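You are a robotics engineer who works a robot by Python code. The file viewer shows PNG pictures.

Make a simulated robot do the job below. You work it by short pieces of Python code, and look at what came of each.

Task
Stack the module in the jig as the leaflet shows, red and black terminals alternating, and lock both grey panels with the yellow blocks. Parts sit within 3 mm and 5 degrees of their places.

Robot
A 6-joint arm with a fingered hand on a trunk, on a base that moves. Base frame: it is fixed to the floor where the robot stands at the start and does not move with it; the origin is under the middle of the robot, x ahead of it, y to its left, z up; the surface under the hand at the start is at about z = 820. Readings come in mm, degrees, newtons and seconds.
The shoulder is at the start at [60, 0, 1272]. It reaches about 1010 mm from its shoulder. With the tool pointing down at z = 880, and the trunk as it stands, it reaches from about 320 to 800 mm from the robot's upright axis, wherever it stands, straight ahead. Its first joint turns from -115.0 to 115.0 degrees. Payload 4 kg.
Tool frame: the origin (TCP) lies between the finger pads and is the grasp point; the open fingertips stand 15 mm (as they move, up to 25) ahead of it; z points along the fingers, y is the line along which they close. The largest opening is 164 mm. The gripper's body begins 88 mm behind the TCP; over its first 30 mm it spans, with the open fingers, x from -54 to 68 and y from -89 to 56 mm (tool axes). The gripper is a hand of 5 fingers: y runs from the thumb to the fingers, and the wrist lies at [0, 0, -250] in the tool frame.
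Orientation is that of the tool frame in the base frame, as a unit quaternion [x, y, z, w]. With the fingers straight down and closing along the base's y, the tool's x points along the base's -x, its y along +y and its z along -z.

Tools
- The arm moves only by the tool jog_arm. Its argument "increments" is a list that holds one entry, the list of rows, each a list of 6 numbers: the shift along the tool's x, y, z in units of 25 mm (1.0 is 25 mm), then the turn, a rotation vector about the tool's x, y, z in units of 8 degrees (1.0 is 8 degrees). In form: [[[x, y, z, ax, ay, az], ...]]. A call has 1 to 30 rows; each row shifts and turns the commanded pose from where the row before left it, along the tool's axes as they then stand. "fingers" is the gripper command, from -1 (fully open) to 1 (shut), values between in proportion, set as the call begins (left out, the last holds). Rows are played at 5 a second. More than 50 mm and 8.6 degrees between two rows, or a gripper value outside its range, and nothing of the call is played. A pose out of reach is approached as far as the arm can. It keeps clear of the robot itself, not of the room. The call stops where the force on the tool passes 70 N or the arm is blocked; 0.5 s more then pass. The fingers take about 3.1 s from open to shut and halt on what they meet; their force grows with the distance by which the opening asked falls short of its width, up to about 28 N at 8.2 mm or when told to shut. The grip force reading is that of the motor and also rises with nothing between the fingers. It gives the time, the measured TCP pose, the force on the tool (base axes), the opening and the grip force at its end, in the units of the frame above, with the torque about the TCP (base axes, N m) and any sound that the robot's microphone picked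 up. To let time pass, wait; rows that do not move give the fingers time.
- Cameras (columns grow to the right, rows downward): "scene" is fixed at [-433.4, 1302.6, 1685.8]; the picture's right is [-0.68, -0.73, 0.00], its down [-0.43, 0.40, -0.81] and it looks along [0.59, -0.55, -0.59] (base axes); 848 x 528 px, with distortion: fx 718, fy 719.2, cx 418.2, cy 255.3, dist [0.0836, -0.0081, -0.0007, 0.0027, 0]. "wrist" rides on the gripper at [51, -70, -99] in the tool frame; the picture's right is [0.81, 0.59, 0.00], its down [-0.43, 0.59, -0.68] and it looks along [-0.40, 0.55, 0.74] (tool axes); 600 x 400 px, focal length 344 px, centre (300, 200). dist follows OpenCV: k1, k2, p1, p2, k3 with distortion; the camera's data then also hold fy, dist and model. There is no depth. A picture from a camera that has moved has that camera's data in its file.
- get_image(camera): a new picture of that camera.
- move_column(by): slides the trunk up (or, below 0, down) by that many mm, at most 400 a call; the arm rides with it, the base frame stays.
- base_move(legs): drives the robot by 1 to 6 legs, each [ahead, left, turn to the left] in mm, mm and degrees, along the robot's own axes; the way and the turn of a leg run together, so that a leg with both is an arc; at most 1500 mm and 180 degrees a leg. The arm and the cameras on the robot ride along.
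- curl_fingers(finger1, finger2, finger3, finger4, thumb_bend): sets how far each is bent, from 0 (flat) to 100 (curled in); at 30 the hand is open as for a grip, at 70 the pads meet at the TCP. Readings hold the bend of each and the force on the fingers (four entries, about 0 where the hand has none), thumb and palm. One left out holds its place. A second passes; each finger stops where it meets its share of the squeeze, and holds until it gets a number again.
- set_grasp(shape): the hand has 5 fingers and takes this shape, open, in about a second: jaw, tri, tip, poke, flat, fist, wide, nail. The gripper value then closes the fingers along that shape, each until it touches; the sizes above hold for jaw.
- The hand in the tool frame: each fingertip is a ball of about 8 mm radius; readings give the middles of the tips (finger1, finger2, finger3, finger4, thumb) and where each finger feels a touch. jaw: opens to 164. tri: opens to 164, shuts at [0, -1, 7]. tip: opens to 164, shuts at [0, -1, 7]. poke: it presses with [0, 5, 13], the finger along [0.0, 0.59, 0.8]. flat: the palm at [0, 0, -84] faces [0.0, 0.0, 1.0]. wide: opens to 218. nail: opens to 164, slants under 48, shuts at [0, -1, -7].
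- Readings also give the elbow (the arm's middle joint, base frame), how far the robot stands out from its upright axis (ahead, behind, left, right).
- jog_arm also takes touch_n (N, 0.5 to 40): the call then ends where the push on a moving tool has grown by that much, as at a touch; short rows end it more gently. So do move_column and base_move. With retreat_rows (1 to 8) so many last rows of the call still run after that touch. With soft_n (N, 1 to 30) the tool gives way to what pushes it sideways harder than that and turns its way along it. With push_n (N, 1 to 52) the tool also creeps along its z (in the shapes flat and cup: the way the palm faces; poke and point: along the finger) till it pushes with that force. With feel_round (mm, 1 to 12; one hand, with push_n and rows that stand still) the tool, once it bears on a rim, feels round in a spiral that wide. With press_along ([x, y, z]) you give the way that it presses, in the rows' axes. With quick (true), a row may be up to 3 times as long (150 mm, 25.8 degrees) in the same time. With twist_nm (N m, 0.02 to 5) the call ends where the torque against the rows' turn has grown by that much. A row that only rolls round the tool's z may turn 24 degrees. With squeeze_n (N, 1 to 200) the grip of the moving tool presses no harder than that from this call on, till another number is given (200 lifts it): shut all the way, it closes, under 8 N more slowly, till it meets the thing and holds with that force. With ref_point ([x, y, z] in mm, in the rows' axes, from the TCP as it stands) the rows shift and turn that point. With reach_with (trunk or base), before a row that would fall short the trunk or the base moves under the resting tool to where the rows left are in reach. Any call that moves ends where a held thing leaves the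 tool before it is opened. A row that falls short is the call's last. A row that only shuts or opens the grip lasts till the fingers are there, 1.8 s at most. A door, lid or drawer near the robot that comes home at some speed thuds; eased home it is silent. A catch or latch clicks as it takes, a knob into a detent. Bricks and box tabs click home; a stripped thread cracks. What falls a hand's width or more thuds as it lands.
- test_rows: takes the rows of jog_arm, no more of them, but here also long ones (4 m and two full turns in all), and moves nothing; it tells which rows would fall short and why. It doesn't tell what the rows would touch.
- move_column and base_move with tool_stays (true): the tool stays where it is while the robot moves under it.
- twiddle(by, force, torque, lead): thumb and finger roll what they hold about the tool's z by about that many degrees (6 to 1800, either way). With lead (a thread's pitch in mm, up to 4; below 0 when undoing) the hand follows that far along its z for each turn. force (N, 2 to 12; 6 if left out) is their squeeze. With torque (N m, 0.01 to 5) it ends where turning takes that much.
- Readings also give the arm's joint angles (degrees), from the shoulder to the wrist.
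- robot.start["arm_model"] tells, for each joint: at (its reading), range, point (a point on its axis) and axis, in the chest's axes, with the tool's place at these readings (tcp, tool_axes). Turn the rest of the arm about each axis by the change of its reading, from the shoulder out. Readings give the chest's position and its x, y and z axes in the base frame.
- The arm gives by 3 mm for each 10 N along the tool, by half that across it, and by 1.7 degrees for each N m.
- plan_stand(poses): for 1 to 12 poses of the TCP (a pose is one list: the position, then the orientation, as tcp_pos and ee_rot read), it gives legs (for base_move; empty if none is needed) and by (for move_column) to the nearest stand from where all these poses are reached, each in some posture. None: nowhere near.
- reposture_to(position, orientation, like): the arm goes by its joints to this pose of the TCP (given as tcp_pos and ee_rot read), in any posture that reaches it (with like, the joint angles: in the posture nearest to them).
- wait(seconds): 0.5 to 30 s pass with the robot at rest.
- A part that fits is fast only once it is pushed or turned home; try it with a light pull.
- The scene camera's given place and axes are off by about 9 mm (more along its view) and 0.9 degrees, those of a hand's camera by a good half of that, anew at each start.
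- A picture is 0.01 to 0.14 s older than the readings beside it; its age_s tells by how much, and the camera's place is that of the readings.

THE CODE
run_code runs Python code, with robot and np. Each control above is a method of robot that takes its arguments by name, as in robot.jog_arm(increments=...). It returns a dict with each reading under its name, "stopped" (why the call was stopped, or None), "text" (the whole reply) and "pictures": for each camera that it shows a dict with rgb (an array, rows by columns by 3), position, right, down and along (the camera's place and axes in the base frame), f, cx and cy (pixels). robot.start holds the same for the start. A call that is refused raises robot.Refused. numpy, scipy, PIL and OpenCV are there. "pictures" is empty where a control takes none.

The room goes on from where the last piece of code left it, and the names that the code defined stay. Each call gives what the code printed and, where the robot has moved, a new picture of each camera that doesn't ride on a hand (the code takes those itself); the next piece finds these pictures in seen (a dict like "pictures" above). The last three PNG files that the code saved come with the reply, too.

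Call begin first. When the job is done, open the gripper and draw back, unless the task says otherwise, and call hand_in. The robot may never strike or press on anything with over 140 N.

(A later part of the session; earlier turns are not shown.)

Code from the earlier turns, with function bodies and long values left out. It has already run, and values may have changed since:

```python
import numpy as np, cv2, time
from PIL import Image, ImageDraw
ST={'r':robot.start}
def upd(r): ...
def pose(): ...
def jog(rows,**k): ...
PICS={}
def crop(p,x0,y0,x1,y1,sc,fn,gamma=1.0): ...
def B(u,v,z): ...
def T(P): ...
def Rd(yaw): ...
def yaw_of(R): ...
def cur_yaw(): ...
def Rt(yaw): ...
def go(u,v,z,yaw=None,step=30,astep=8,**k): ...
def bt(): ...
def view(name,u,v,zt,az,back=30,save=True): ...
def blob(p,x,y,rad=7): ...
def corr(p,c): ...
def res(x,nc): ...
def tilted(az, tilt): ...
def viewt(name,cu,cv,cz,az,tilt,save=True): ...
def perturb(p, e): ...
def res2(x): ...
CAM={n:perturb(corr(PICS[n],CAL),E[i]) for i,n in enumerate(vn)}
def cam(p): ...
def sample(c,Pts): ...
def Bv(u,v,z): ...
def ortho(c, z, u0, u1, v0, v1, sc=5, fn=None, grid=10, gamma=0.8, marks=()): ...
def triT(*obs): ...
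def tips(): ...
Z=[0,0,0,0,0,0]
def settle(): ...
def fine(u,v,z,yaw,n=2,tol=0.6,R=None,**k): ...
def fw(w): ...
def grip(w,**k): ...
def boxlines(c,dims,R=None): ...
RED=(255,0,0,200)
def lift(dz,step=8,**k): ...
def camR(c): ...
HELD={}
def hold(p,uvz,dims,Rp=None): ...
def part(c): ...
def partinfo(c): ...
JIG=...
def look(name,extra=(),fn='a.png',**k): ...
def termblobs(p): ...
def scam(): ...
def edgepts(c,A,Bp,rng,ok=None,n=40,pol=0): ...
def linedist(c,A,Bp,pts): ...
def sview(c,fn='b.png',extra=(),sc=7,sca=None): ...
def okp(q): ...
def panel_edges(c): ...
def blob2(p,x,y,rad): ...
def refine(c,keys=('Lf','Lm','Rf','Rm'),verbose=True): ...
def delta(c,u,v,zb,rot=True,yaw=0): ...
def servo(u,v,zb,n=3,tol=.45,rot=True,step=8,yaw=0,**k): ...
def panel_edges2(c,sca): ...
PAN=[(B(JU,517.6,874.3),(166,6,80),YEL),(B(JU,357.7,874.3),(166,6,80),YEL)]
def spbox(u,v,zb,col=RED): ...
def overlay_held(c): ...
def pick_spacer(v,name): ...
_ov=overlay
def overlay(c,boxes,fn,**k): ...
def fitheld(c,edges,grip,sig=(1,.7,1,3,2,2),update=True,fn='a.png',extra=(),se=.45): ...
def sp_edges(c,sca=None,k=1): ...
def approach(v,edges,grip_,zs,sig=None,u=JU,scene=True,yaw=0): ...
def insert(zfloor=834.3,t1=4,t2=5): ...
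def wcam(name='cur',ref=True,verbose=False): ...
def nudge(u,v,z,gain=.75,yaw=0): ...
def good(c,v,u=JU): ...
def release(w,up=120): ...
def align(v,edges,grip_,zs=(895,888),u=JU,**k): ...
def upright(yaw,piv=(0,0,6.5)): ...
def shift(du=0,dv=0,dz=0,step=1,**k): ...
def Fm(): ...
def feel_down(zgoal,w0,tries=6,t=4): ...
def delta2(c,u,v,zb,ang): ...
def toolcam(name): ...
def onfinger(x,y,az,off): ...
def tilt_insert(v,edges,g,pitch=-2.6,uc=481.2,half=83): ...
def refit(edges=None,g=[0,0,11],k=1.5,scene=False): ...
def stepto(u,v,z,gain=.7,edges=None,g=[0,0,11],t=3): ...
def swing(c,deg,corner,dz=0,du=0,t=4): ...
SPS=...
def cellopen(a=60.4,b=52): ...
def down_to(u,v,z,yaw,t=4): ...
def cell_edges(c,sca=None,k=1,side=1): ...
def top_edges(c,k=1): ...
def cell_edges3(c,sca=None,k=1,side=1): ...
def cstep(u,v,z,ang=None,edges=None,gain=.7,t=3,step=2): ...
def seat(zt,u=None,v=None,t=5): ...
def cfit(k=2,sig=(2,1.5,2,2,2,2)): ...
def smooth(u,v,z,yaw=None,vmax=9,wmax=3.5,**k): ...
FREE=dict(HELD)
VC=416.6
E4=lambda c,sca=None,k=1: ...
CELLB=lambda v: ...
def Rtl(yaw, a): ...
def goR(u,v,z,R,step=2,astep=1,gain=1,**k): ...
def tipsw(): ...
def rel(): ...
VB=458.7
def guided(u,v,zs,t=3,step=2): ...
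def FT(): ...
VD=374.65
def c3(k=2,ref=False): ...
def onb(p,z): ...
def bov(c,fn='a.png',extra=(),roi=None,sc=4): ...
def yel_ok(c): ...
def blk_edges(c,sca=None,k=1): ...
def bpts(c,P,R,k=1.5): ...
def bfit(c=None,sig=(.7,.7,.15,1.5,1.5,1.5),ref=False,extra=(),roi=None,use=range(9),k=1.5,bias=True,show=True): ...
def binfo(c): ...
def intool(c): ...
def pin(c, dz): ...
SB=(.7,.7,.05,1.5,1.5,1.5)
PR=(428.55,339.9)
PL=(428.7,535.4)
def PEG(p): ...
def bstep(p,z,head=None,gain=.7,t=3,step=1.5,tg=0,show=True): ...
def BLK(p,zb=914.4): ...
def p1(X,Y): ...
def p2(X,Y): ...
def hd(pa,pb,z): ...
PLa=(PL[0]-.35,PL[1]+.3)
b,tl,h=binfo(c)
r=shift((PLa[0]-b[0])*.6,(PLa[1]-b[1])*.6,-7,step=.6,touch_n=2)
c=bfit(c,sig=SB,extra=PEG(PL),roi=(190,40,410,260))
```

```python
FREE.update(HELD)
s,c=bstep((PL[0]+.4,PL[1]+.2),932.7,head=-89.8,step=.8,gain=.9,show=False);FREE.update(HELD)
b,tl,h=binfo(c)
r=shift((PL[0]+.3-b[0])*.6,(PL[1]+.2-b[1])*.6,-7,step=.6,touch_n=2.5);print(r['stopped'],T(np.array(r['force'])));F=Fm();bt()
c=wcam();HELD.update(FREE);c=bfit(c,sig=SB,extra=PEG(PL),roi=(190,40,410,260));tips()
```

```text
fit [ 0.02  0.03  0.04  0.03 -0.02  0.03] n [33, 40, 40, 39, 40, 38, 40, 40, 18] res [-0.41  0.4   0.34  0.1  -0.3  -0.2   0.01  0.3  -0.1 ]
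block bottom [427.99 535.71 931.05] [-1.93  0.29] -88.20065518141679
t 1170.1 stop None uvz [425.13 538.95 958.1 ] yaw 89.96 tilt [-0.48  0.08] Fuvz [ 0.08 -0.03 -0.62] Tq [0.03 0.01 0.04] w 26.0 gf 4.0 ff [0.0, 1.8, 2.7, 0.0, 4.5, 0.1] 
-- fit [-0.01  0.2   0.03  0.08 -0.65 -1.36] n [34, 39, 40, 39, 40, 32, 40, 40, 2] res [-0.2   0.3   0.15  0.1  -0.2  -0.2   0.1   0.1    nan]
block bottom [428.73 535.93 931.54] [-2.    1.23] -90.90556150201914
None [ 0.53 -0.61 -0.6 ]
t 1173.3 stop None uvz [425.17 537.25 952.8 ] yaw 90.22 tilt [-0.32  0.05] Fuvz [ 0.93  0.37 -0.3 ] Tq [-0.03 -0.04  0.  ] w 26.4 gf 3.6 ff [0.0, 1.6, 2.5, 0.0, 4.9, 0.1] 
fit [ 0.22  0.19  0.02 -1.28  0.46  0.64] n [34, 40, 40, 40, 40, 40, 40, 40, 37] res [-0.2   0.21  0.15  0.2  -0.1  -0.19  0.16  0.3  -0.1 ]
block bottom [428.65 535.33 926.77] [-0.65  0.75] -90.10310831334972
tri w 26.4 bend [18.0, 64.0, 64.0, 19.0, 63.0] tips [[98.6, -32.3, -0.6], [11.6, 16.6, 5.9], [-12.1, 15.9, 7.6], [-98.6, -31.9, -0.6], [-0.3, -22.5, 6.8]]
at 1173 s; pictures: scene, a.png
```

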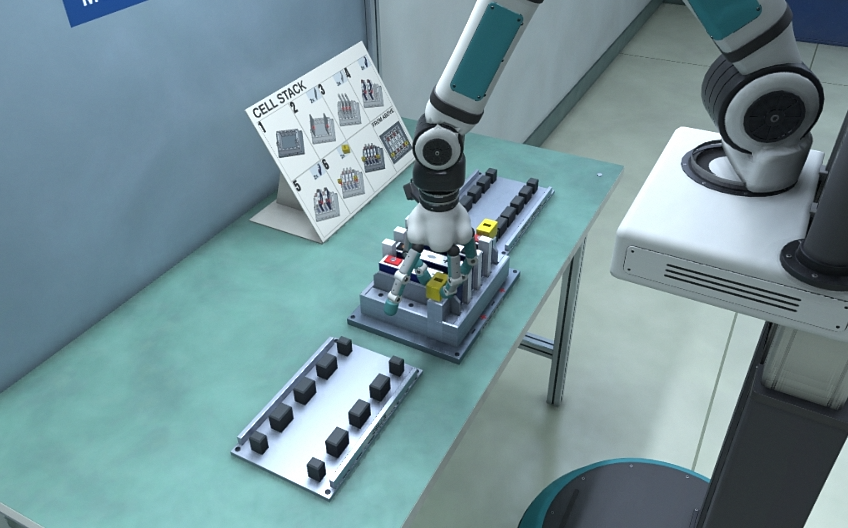

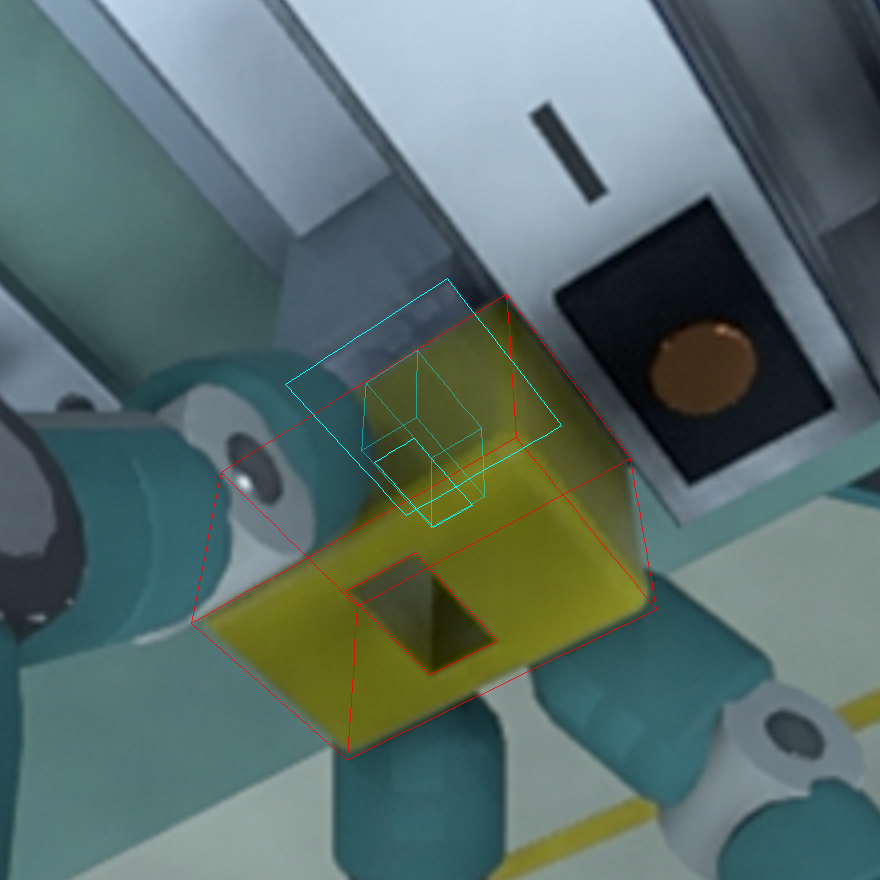

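```python
for dz in (-6,-4,-3,-2,-2):
    r=shift(0.15,0,dz,step=.7,touch_n=4);print(r['stopped'],T(np.array(r['force'])),r.get('sound'));F=Fm();bt()
    if r['stopped'] or F[2]>3: break
c=wcam();HELD.update(FREE);c=bfit(c,sig=SB,extra=PEG(PL),roi=(190,40,410,260));tips();print(ST['r']['touch'])
```

```text
None [ 0.12 -0.25 -1.2 ] None
t 1175.8 stop None uvz [424.95 537.22 947.5 ] yaw 90.22 tilt [-0.32  0.05] Fuvz [ 0.29  0.1  -0.14] Tq [ 0.    0.   -0.01] w 26.4 gf 3.5 ff [0.1, 1.7, 2.7, 0.1, 4.9, 0.1] 
None [ 0.14 -1.42  2.  ] None
t 1177.7 stop None uvz [425.75 537.68 943.6 ] yaw 90.12 tilt [-0.41 -0.01] Fuvz [-0.5 -1.2  2. ] Tq [-0.01 -0.03  0.02] w 26.5 gf 3.3 ff [0.0, 1.9, 2.9, 0.0, 4.4, 0.0] 
stopped in row 4: the force on the tool changed by as much as was asked; the commanded pose now lies on the row's line, as far along as the tool got [-0.22 -0.35  0.4 ] None
t 1179.4 stop None uvz [425.49 537.24 943.7 ] yaw 90.12 tilt [-0.32  0.05] Fuvz [-0.56 -0.56  1.61] Tq [ 0.04 -0.   -0.04] w 26.7 gf 3.8 ff [0.0, 2.0, 3.0, 0.0, 4.8, 0.0] 
fit [ 0.07 -0.51  0.02 -1.55  1.23  0.8 ] n [33, 0, 40, 27, 40, 29, 40, 40, 40] res [-0.2    nan  0.05 -0.19 -0.1  -0.21  0.24  0.2  -0.1 ]
block bottom [428.25 535.44 916.57] [-0.46 -0.16] -90.13537784638908
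tri w 26.7 bend [18.0, 64.0, 64.0, 19.0, 63.0] tips [[98.6, -32.3, -0.6], [11.6, 16.6, 5.9], [-12.8, 16.5, 6.4], [-98.6, -31.9, -0.6], [-0.3, -22.5, 6.8]]
[None, [12.1, 10.4, 5.6], [-12.4, 9.4, 5.2], None, [0.0, -15.8, 7.3]]
at 1179 s; pictures: scene, a.png
```

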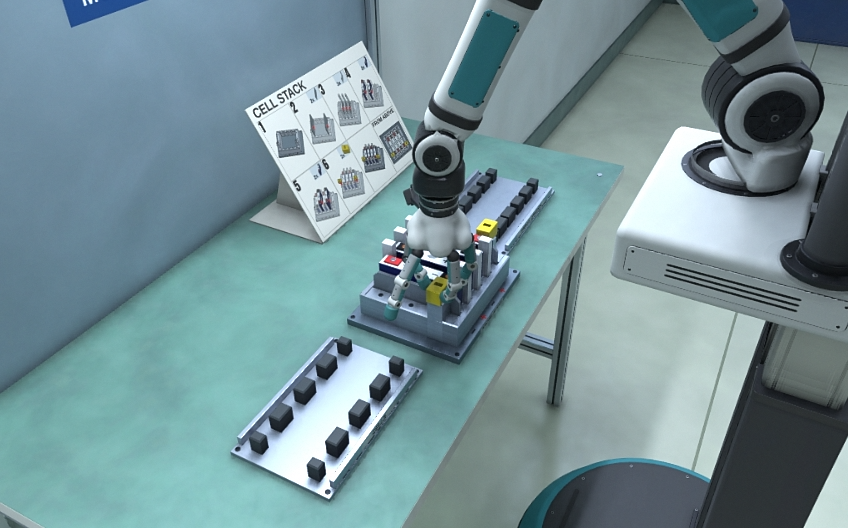

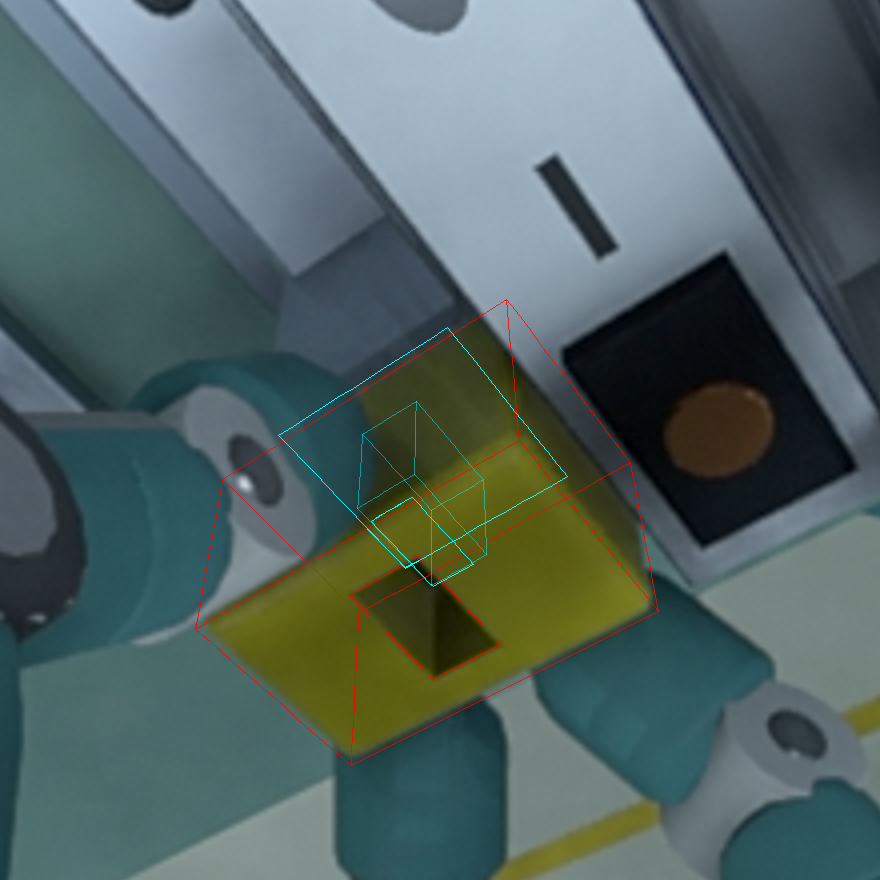

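```python
grip(33);bt()
r=lift(20,step=3,touch_n=4);print(r['stopped']);lift(45,step=10);settle();bt()
upd(robot.set_grasp(shape='wide'));
for nm,(u,v,z,az) in dict(bl2=(428,535,1005,0),bl1=(428,535,1005,-90)).items():
    view(nm,u,v,z,az);CAM[nm]=refine(cam(PICS[nm]),verbose=True)
def BLK(p,zb=914.4,H=28): return [(B(p[0],p[1],zb+H/2),(26,40,H),RED),(B(p[0],p[1],zb+H),(14.6,8.7,.01),RED)]
overlay(CAM['bl1'],BLK(PL)+PEG(PL)[2:],'a.png',sc=9,roi=(245,95,345,195))
overlay(CAM['bl2'],BLK(PL)+PEG(PL)[2:],'b.png',sc=9,roi=(245,95,345,195))
```

```text
t 1181.8 stop None uvz [425.52 537.34 943.3 ] yaw 90.22 tilt [-0.48  0.08] Fuvz [ 0.1  -0.    0.19] Tq [-0.04 -0.02  0.01] w 31.9 gf 0.0 ff [0.0, 0.0, 0.0, 0.1, 0.0, 0.0] 
None
t 1185.6 stop None uvz [ 426.03  537.59 1007.3 ] yaw 90.22 tilt [-0.48  0.08] Fuvz [0.3  0.14 0.02] Tq [-0.02 -0.    0.01] w 31.9 gf 0.1 ff [0.1, 0.1, 0.1, 0.0, 0.1, 0.1] 
t 1191.6 stop None uvz [ 398.31  535.39 1006.3 ] yaw -54.02 tilt [0.07 0.09] Fuvz [ 0.11 -0.42 -0.37] Tq [-0.01 -0.05  0.02] w 218.0 gf 0.2 ff [0.0, 0.1, 0.1, 0.0, 0.1, 0.1] 
  hole Lf [-1.81  0.57  0.  ]
t 1194.9 stop None uvz [ 426.58  564.68 1004.9 ] yaw -144.23 tilt [-0.08 -0.24] Fuvz [-0.17 -0.18 -0.27] Tq [-0.04  0.01 -0.04] w 218.0 gf 0.0 ff [0.0, 0.1, 0.0, 0.0, 0.1, 0.0]
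at 1195 s; pictures: scene, bl1.png, a.png, b.png
```

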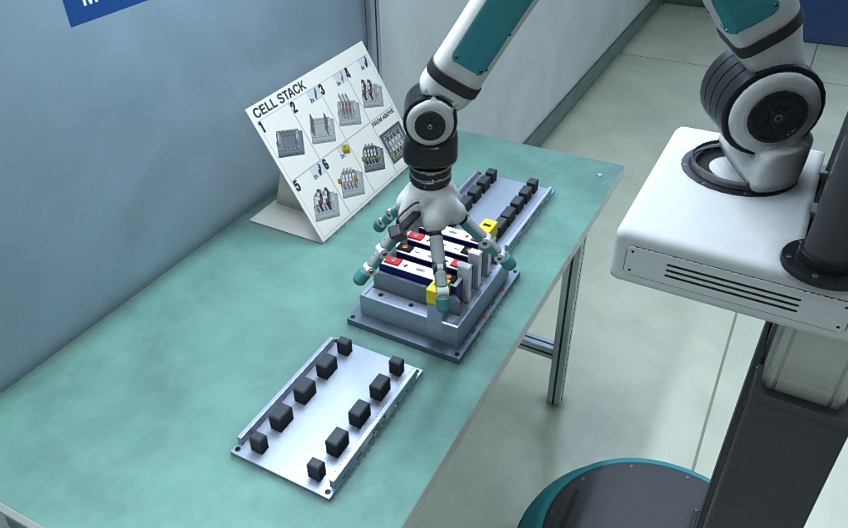

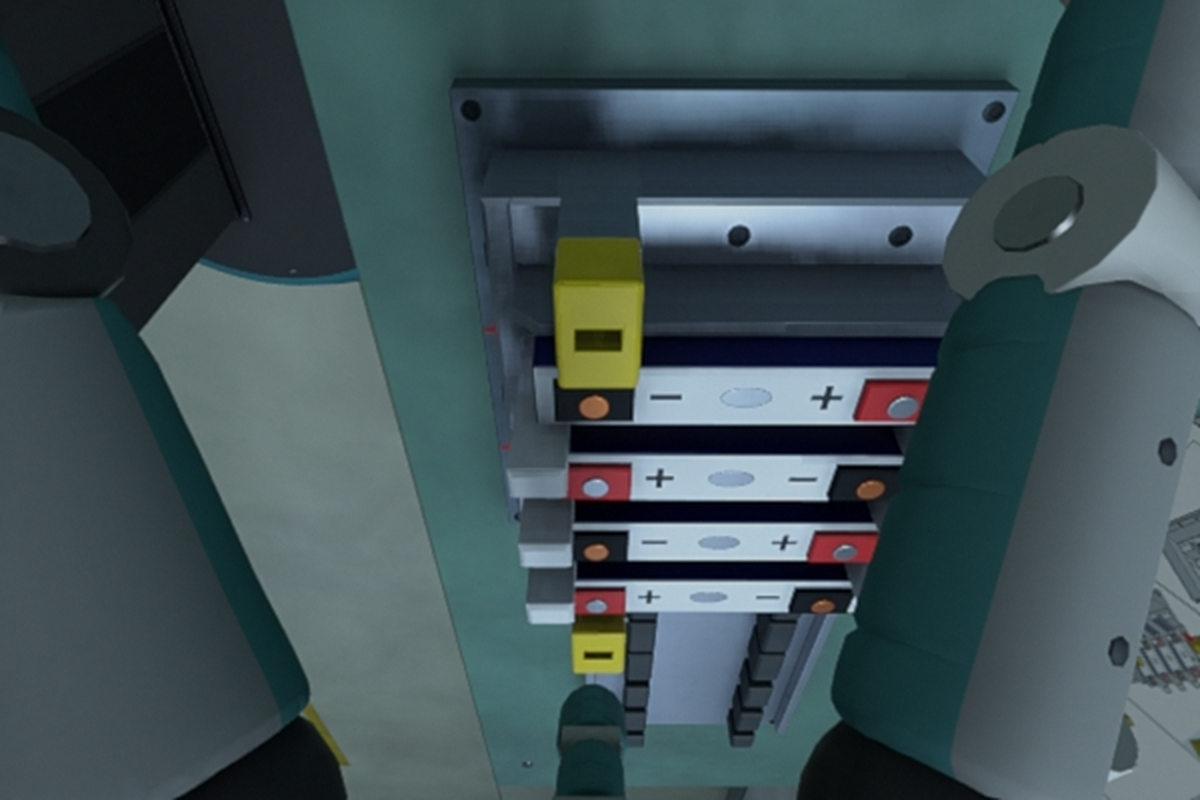

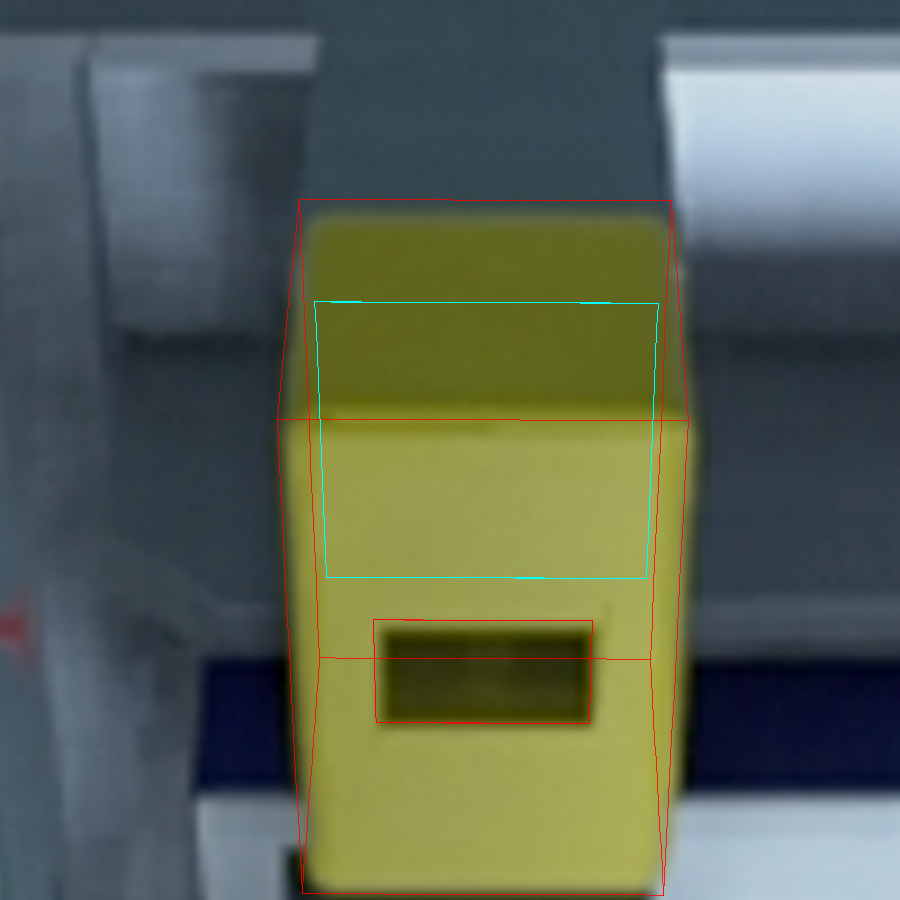

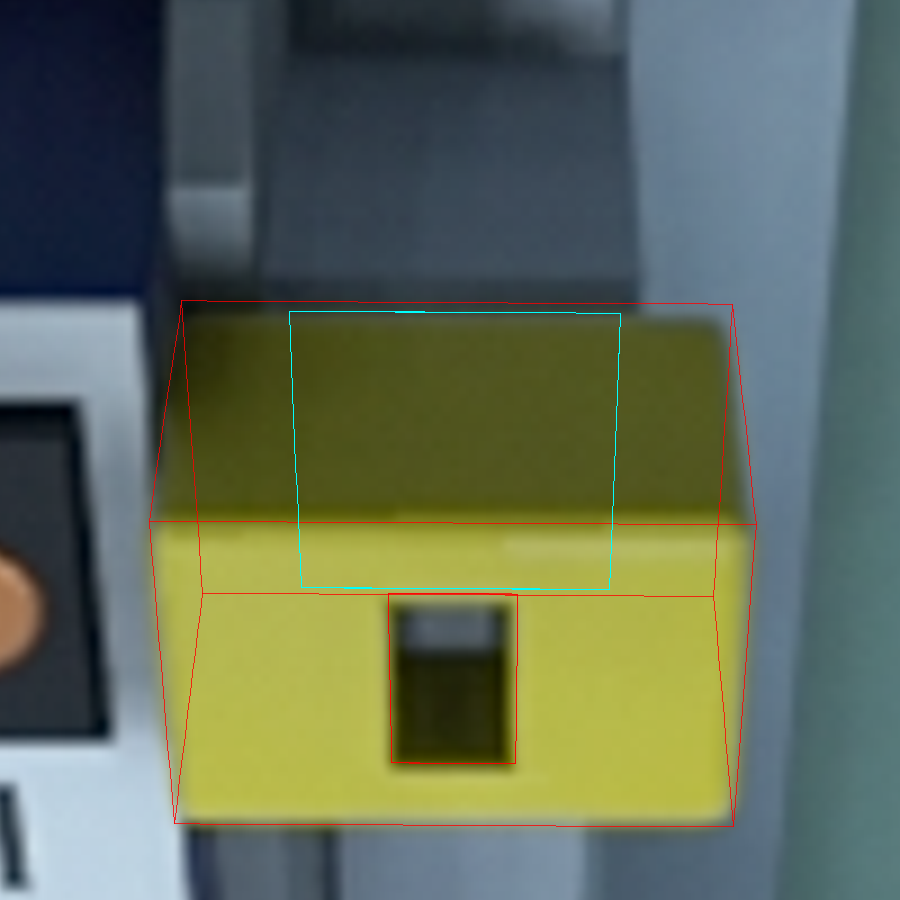

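```python
go(428,560,1020,-20);upd(robot.set_grasp(shape='tri'));grip(4,squeeze_n=10);tips()
def press(p,yaw):
    go(p[0],p[1],1010,yaw,step=15);go(p[0],p[1],968,yaw,step=8);fine(p[0],p[1],968,yaw);bt();tips()
    r=shift(0,0,-16,step=1,touch_n=3);F=Fm();bt()
    if not r['stopped']: print('no touch');return
    for i in range(8):
        r=shift(0,0,-1.5,step=.75);F=Fm();print('z',pose()[0][2],'F',F,r.get('sound'),ST['r'].get('sound'),'tipz',[t[2] for t in ST['r']['fingertips']])
        if F[2]>19: break
    lift(12,step=2);lift(50,step=10);settle();bt()
press(PL,90)
```

```text
tri w 4.1 bend [0.0, 69.0, 68.0, 0.0, 69.0] tips [[112.1, -37.0, -10.0], [7.7, 8.2, 7.3], [-7.4, 8.2, 7.0], [-113.0, -37.0, -10.9], [-0.3, -10.6, 6.8]]
t 1213.0 stop None uvz [430.81 534.88 968.7 ] yaw 89.87 tilt [ 0.07 -0.09] Fuvz [0.09 0.21 0.18] Tq [ 0.   -0.02  0.  ] w 4.1 gf 0.1 ff [0.0, 0.1, 0.1, 0.0, 0.0, 0.0] 
tri w 4.1 bend [0.0, 69.0, 68.0, 0.0, 69.0] tips [[111.2, -36.3, -8.8], [7.7, 8.2, 7.3], [-7.4, 8.2, 7.0], [-113.0, -37.0, -10.9], [-0.3, -10.6, 6.8]]
t 1216.5 stop None uvz [428.81 536.74 959.4 ] yaw 89.87 tilt [ 0.07 -0.09] Fuvz [ 0.22  0.64 -0.29] Tq [0.02 0.   0.01] w 4.3 gf 0.0 ff [0.0, 0.1, 0.1, 0.0, 0.0, 0.1] 
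z 959.3 F [-0.18  1.52  4.68] None None tipz [-8.8, 7.3, 7.0, -10.9, 6.8]
z 959.1 F [-1.81  2.11  7.13] None None tipz [-8.8, 7.3, 6.8, -10.9, 6.8]
z 957.9 F [-2.36  0.72 12.53] None None tipz [-8.8, 6.1, 6.4, -10.9, 5.9]
z 958.1 F [-1.87 -1.12 13.11] None None tipz [-8.8, 6.3, 6.9, -10.9, 6.5]
z 958.1 F [-1.45 -1.47 17.93] None None tipz [-8.8, 6.3, 6.0, -10.9, 6.3]
z 958.5 F [-2.98  0.48 20.42] None None tipz [-8.8, 5.7, 6.1, -10.9, 5.4]
t 1227.5 stop None uvz [ 429.6   533.82 1012.2 ] yaw 89.80 tilt [-0.09 -0.07] Fuvz [ 0.27  0.01 -0.1 ] Tq [-0.02  0.02  0.03] w 3.2 gf 0.1 ff [0.0, 0.1, 0.0, 0.0, 0.0, 0.0]
at 1227 s; pictures: scene
```

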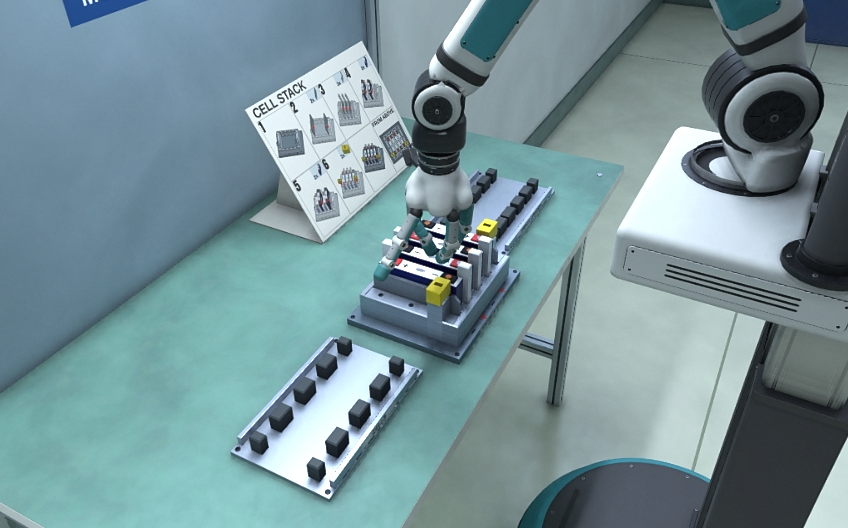

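```python
press(PR,68)
go(456,500.65,1010,80,step=15);go(456,500.65,958,80,step=8);fine(456,500.65,958,80)
r=shift(0,0,-16,step=1,touch_n=3);F=Fm();bt();tips()
r=shift(0,0,-1.2,step=.6);F=Fm();bt()
lift(12,step=2);lift(60,step=10);settle();bt()
print(list(PICS.keys()))
```

```text
t 1234.1 stop None uvz [427.75 339.85 967.8 ] yaw 68.08 tilt [-0.01 -0.26] Fuvz [-0.23  0.05  0.18] Tq [ 0.03 -0.04 -0.01] w 3.2 gf 0.0 ff [0.1, 0.1, 0.0, 0.0, 0.1, 0.0] 
tri w 3.2 bend [0.0, 68.0, 68.0, 0.0, 69.0] tips [[111.2, -36.3, -8.8], [7.0, 8.1, 7.8], [-6.3, 8.4, 7.0], [-113.0, -37.0, -10.9], [-0.3, -10.1, 6.8]]
t 1237.4 stop None uvz [427.03 340.53 959.  ] yaw 68.08 tilt [-0.01 -0.26] Fuvz [ 0.26 -0.17  0.5 ] Tq [ 0.01 -0.01  0.01] w 3.2 gf 0.0 ff [0.0, 0.0, 0.0, 0.0, 0.0, 0.0] 
z 958.6 F [-0.61 -0.47  2.3 ] None None tipz [-8.8, 6.4, 7.0, -10.9, 6.8]
z 958.7 F [-1.26 -0.1   8.39] None None tipz [-8.8, 6.4, 7.9, -10.9, 6.8]
z 958.7 F [-0.91 -0.99 11.02] None None tipz [-8.8, 7.7, 6.5, -10.9, 7.4]
z 958.4 F [-2.13  1.33 13.35] None None tipz [-8.8, 5.7, 6.0, -10.9, 6.0]
z 958.6 F [-0.79  1.14 15.99] None None tipz [-8.8, 5.9, 6.2, -10.9, 4.9]
z 957.2 F [-2.58  0.61 20.86] None None tipz [-8.8, 6.9, 7.7, -10.9, 7.4]
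t 1249.1 stop None uvz [ 426.97  340.97 1012.6 ] yaw 68.08 tilt [-0.01 -0.26] Fuvz [ 0.12  0.12 -0.16] Tq [-0.   -0.01 -0.01] w 5.6 gf 0.2 ff [0.0, 0.0, 0.0, 0.0, 0.1, 0.0] 
t 1259.6 stop None uvz [456.72 500.79 948.  ] yaw 80.08 tilt [0.14 0.22] Fuvz [ 0.93 -0.33  0.82] Tq [-0.03 -0.01  0.01] w 5.2 gf 0.1 ff [0.0, 0.0, 2.3, 0.0, 0.0, 0.0] 
tri w 5.2 bend [0.0, 68.0, 69.0, 0.0, 69.0] tips [[111.2, -36.3, -8.8], [7.0, 8.3, 7.0], [-5.9, 6.9, 6.5], [-113.0, -37.0, -10.9], [-0.4, -9.4, 6.4]]
t 1261.1 stop None uvz [456.43 500.25 947.6 ] yaw 80.08 tilt [0.14 0.22] Fuvz [ 1.19 -0.25  3.45] Tq [ 0.03  0.06 -0.01] w 4.2 gf 0.1 ff [0.0, 0.0, 4.5, 0.1, 0.0, 0.0] 
t 1264.7 stop None uvz [ 457.94  498.78 1018.1 ] yaw 80.01 tilt [0.1  0.06] Fuvz [-0.25 -0.23 -0.08] Tq [-0.02 -0.05  0.02] w 4.8 gf 0.1 ff [0.0, 0.0, 0.1, 0.0, 0.0, 0.0] 
['wide', 'c0', 'tip', 'l1', 'l2', 'l3', 'v0', 'j90', 'j0', 'jm90', 'jm90b', 'j180', 'jm135', 'j0b', 'j90b', 'j45', 't90', 'tm90', 't180', 'r180', 'r0', 'r90', 'y2a', 'c90', 'y1a', 'c180', 'wtri', 'wtip', 'a1', 'a2', 'a3', 'a4', 'cur', 'cf', 'b2', 's1', 's2', 's3', 'k4', 'k3', 'pr1', 'pr2', 'pl2', 'pl1', 'yb1', 'yb2', 'br1', 'br2', 'ya1', 'ya2', 'bl2', 'bl1']
at 1265 s; pictures: scene
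```

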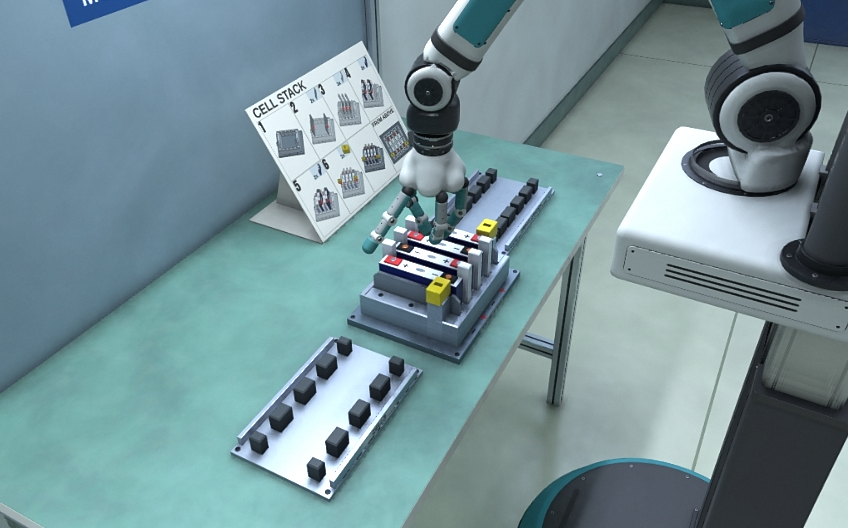

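```python
go(470,440,1050,0);upd(robot.set_grasp(shape='wide'))
view('f0',481,437.65,1040,0,back=45);CAM['f0']=refine(cam(PICS['f0']),verbose=True)
view('f180',481,437.65,1040,-180,back=45,save=False);CAM['f180']=refine(cam(PICS['f180']),verbose=True)
ALL=[CELLB(v) for v in (500.65,VB,VC,VD)]+BLK(PL)+BLK(PR)
print(PAN,SPS)
for n in ('l1','l2','l3'): print(n,T(PICS[n]['position']))
Image.fromarray(PICS['l2']['rgb']).resize((1500,1000),Image.LANCZOS).save('l.png')
crop(PICS['f180'],130,20,470,260,3.5,'b.png',gamma=.8)
```

```text
t 1271.0 stop None uvz [ 433.97  438.71 1039.1 ] yaw -54.17 tilt [-0.02  0.16] Fuvz [ 0.22 -0.04 -0.33] Tq [-0.    0.02  0.02] w 217.4 gf 0.1 ff [0.0, 0.0, 0.1, 0.0, 0.1, 0.0] 
  hole Lf [ 0.17 -0.42  0.  ]
  hole Lm [ 0.11 -0.28  0.  ]
  hole Rf [0.29 1.25 0.  ]
  hole Rm [0.3  0.94 0.  ]
t 1276.9 stop None uvz [ 527.22  436.75 1039.1 ] yaw -233.91 tilt [-0.02  0.16] Fuvz [-0.07 -0.12  0.16] Tq [-0.02  0.02  0.03] w 217.4 gf 0.0 ff [0.0, 0.1, 0.0, 0.0, 0.0, 0.0] 
  hole Rm [-0.2   0.03  0.  ]
[(array([286.09, 645.93, 874.3 ]), (166, 6, 80), (255, 255, 0, 200)), (array([338.15, 494.75, 874.3 ]), (166, 6, 80), (255, 255, 0, 200))] [(array([325.81, 530.58, 872.3 ]), (126, 14, 76), (255, 0, 0, 200)), (array([394.83, 554.35, 893.3 ]), (20, 14, 118), (255, 0, 0, 200)), (array([256.79, 506.81, 893.3 ]), (20, 14, 118), (255, 0, 0, 200)), (array([312.12, 570.34, 872.3 ]), (126, 14, 76), (255, 0, 0, 200)), (array([381.14, 594.11, 893.3 ]), (20, 14, 118), (255, 0, 0, 200)), (array([243.1 , 546.57, 893.3 ]), (20, 14, 118), (255, 0, 0, 200)), (array([298.43, 610.1 , 872.3 ]), (126, 14, 76), (255, 0, 0, 200)), (array([367.45, 633.86, 893.3 ]), (20, 14, 118), (255, 0, 0, 200)), (array([229.41, 586.33, 893.3 ]), (20, 14, 118), (255, 0, 0, 200))]
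l1 [ 619.67  127.5  1180.4 ]
l2 [ 637.     50.04 1149.7 ]
l3 [ 639.74  267.81 1149.1 ]
at 1277 s; pictures: scene, f0.png, l.png, b.png
```

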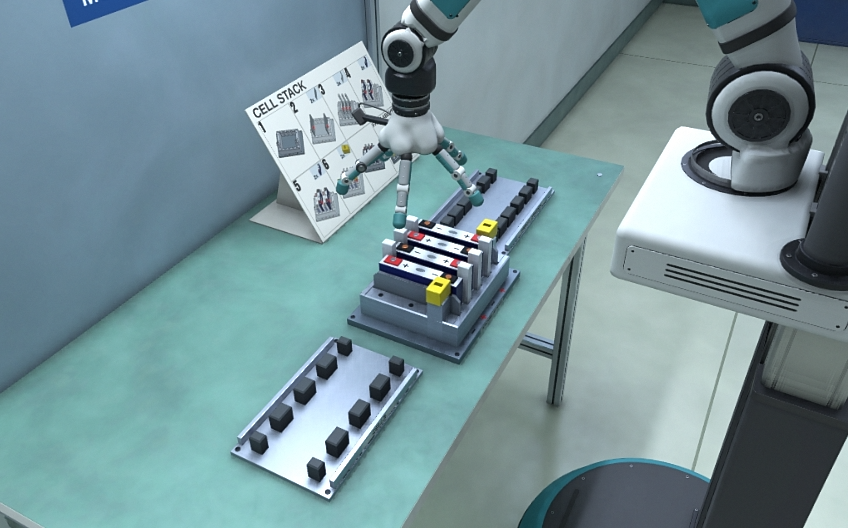

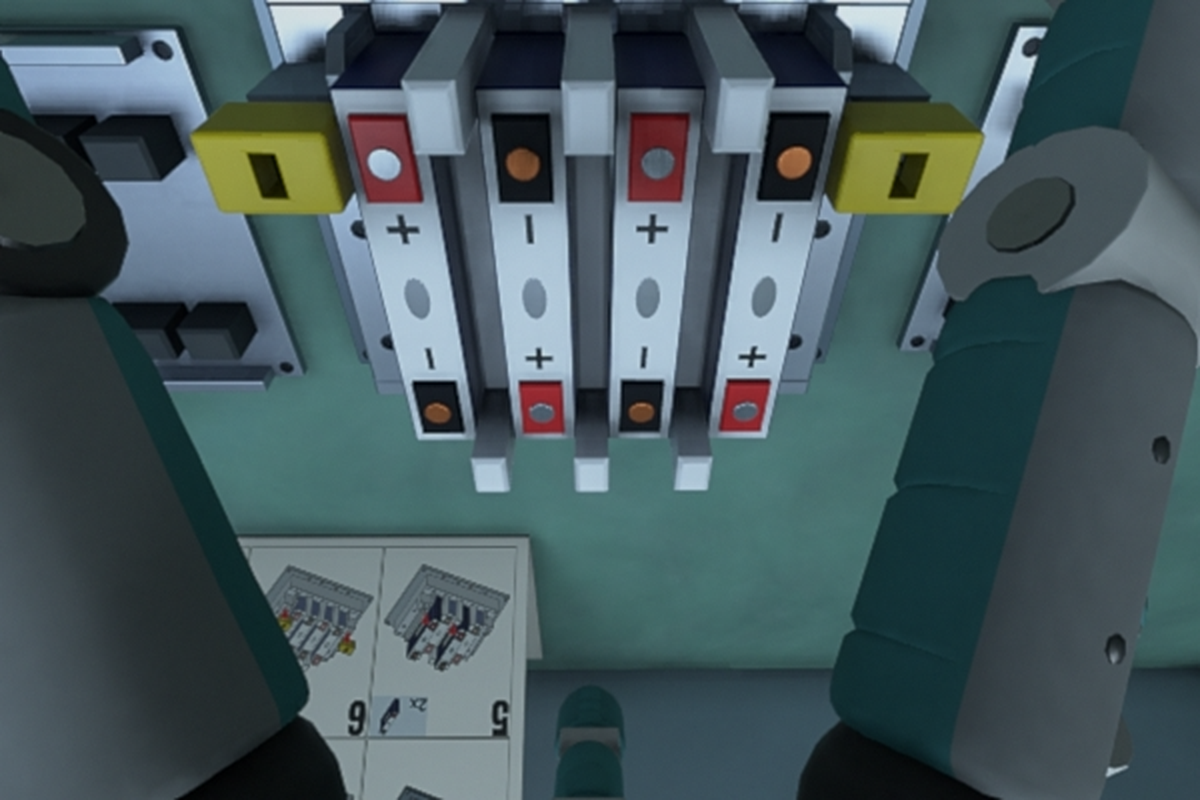

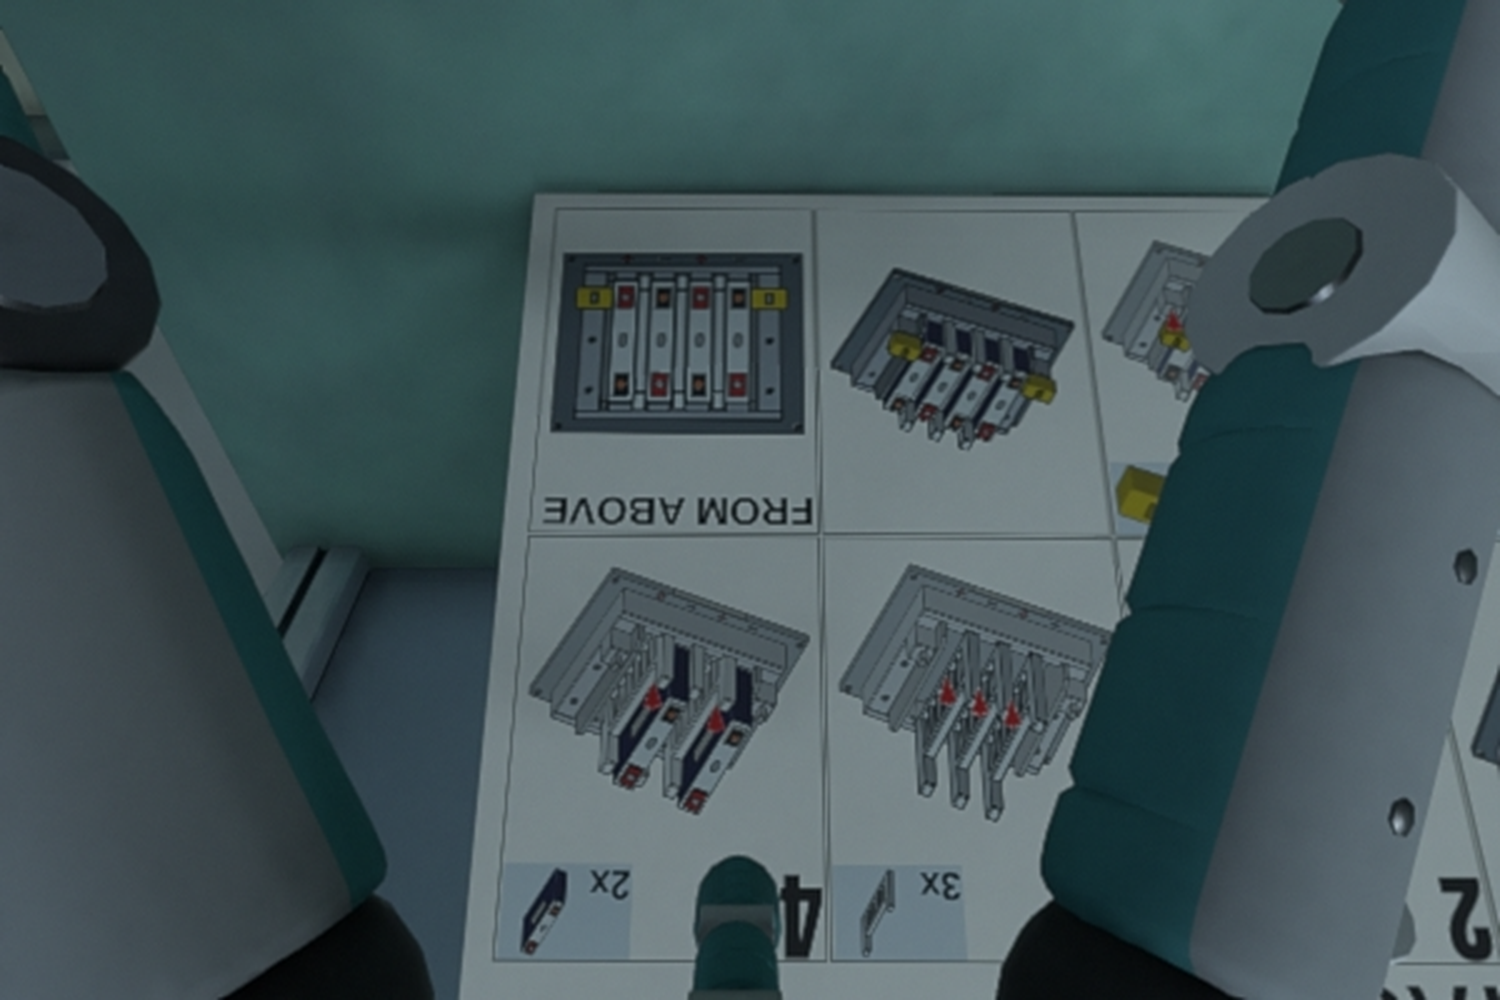

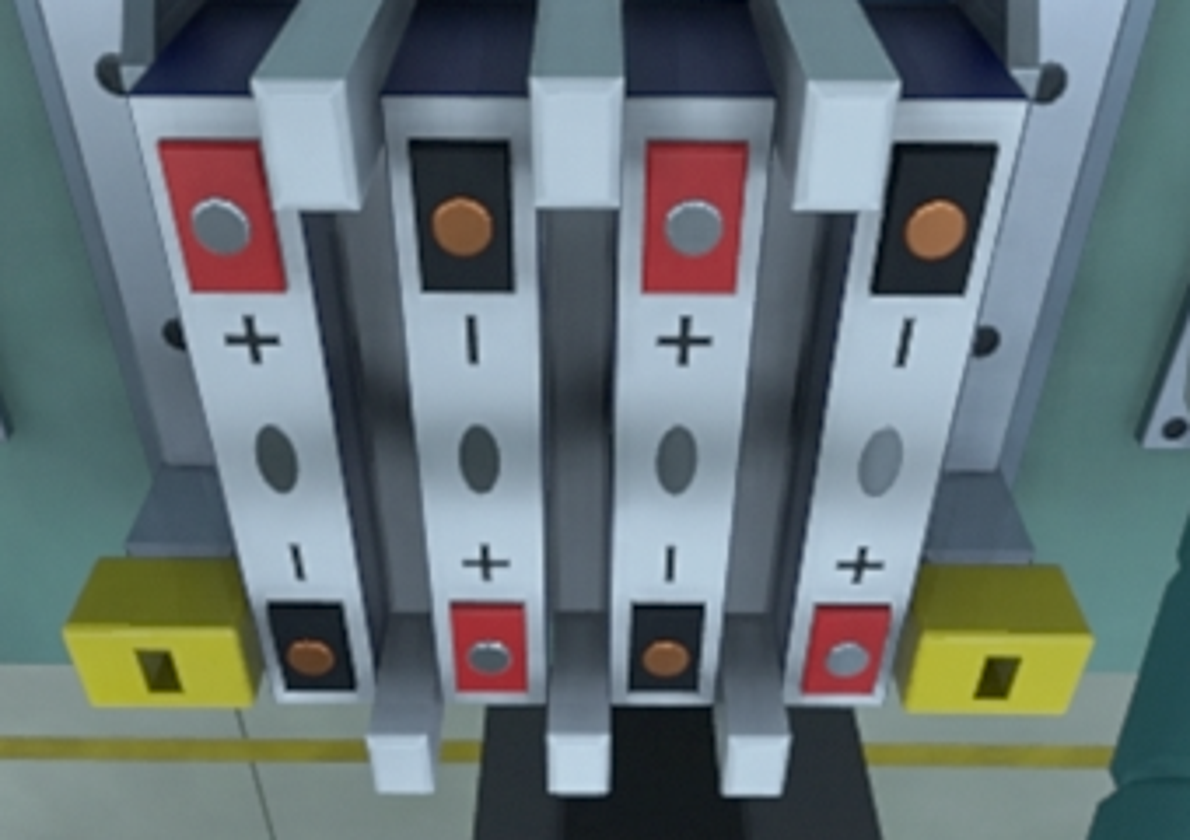

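```python
def top(b,col):
    cen,d=np.array(b[0]),b[1];return (cen+np.array([0,0,d[2]/2]),(d[0],d[1],.01),col)
TOPS=[top(b,RED) for b in ALL[:4]]+[top(b,(0,255,0,255)) for b in SPS]+[top(b,(255,0,255,255)) for b in PAN]+[top(b,RED) for b in ALL[4:]]
_ov(CAM['f0'],TOPS,'a.png',sc=3.2,roi=(85,10,505,260))
_ov(CAM['f180'],TOPS,'b.png',sc=3.2,roi=(130,10,470,260))
go(470,430,1150,-90);go(400,330,1200,-54);upd(robot.set_grasp(shape='jaw'));jog([Z],fingers=-1);settle();bt();tips()
```

```text
t 1284.8 stop None uvz [ 400.88  331.55 1200.3 ] yaw -54.38 tilt [0.07 0.09] Fuvz [-0.19 -0.3   0.27] Tq [-0.01  0.    0.  ] w 163.7 gf 0.1 ff [0.0, 0.1, 0.0, 0.0, 0.0, 0.1] 
jaw w 163.7 bend [30.0, 30.0, 30.0, 30.0, 20.0] tips [[86.0, -28.2, 6.0], [52.9, 72.0, 5.6], [-52.3, 73.0, 6.4], [-85.9, -27.7, 6.4], [-0.4, -90.6, 7.6]]
at 1285 s; pictures: scene, a.png, b.png
```

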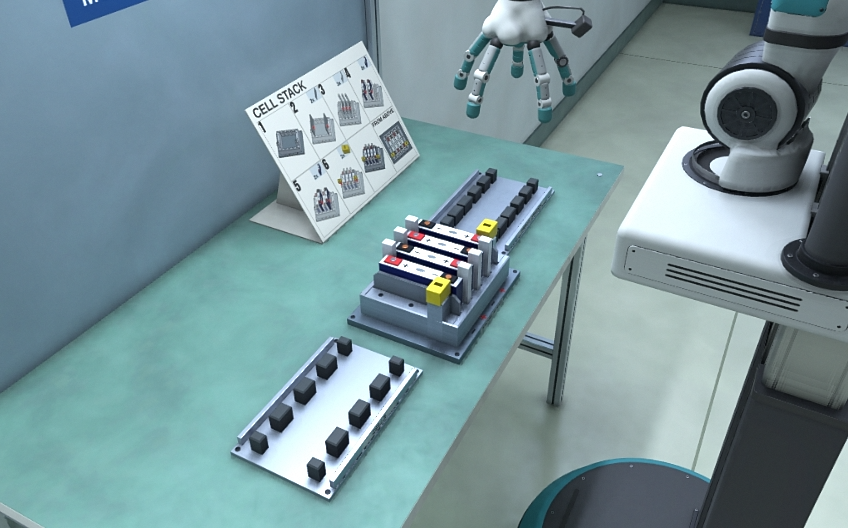

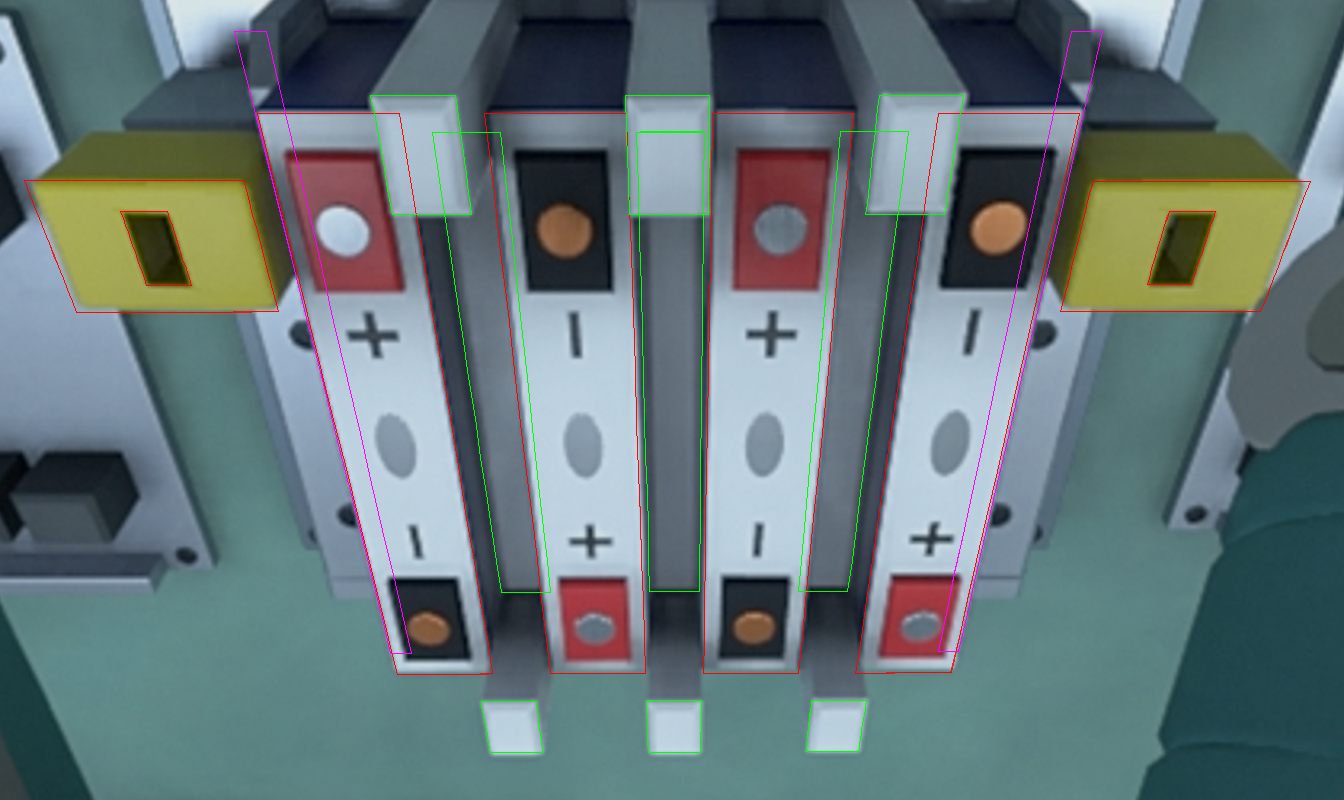

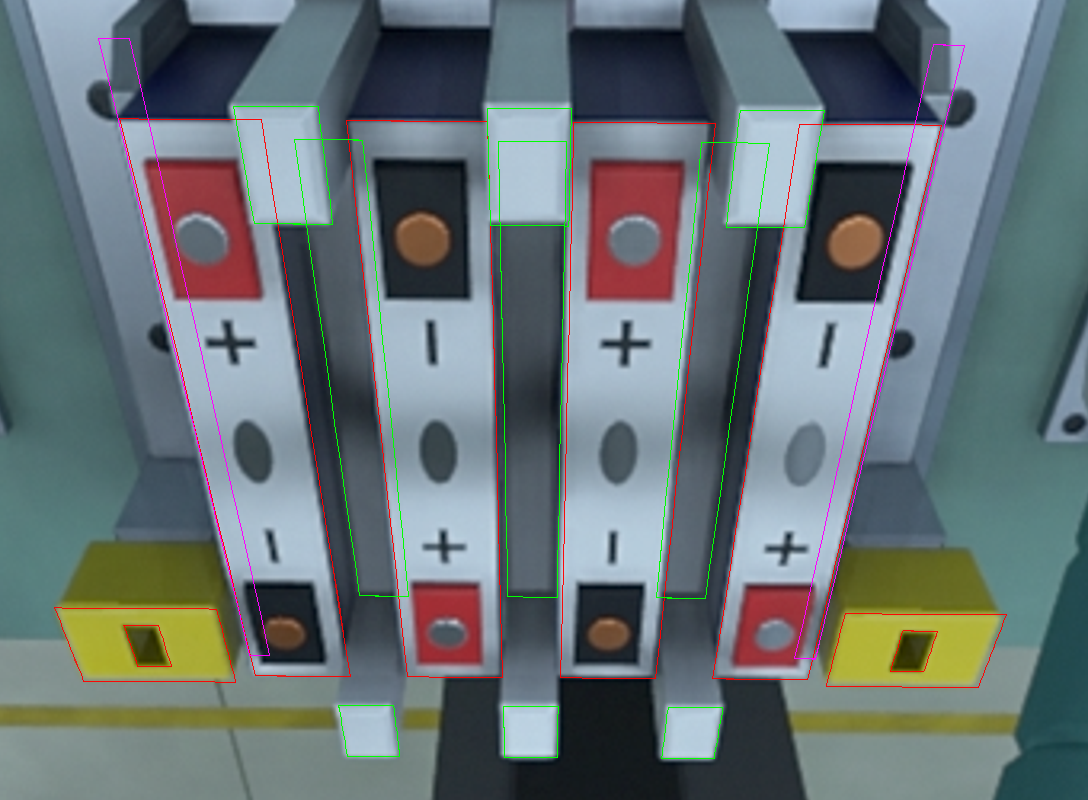

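Request:
hand_in()

```text
Handed in.
```

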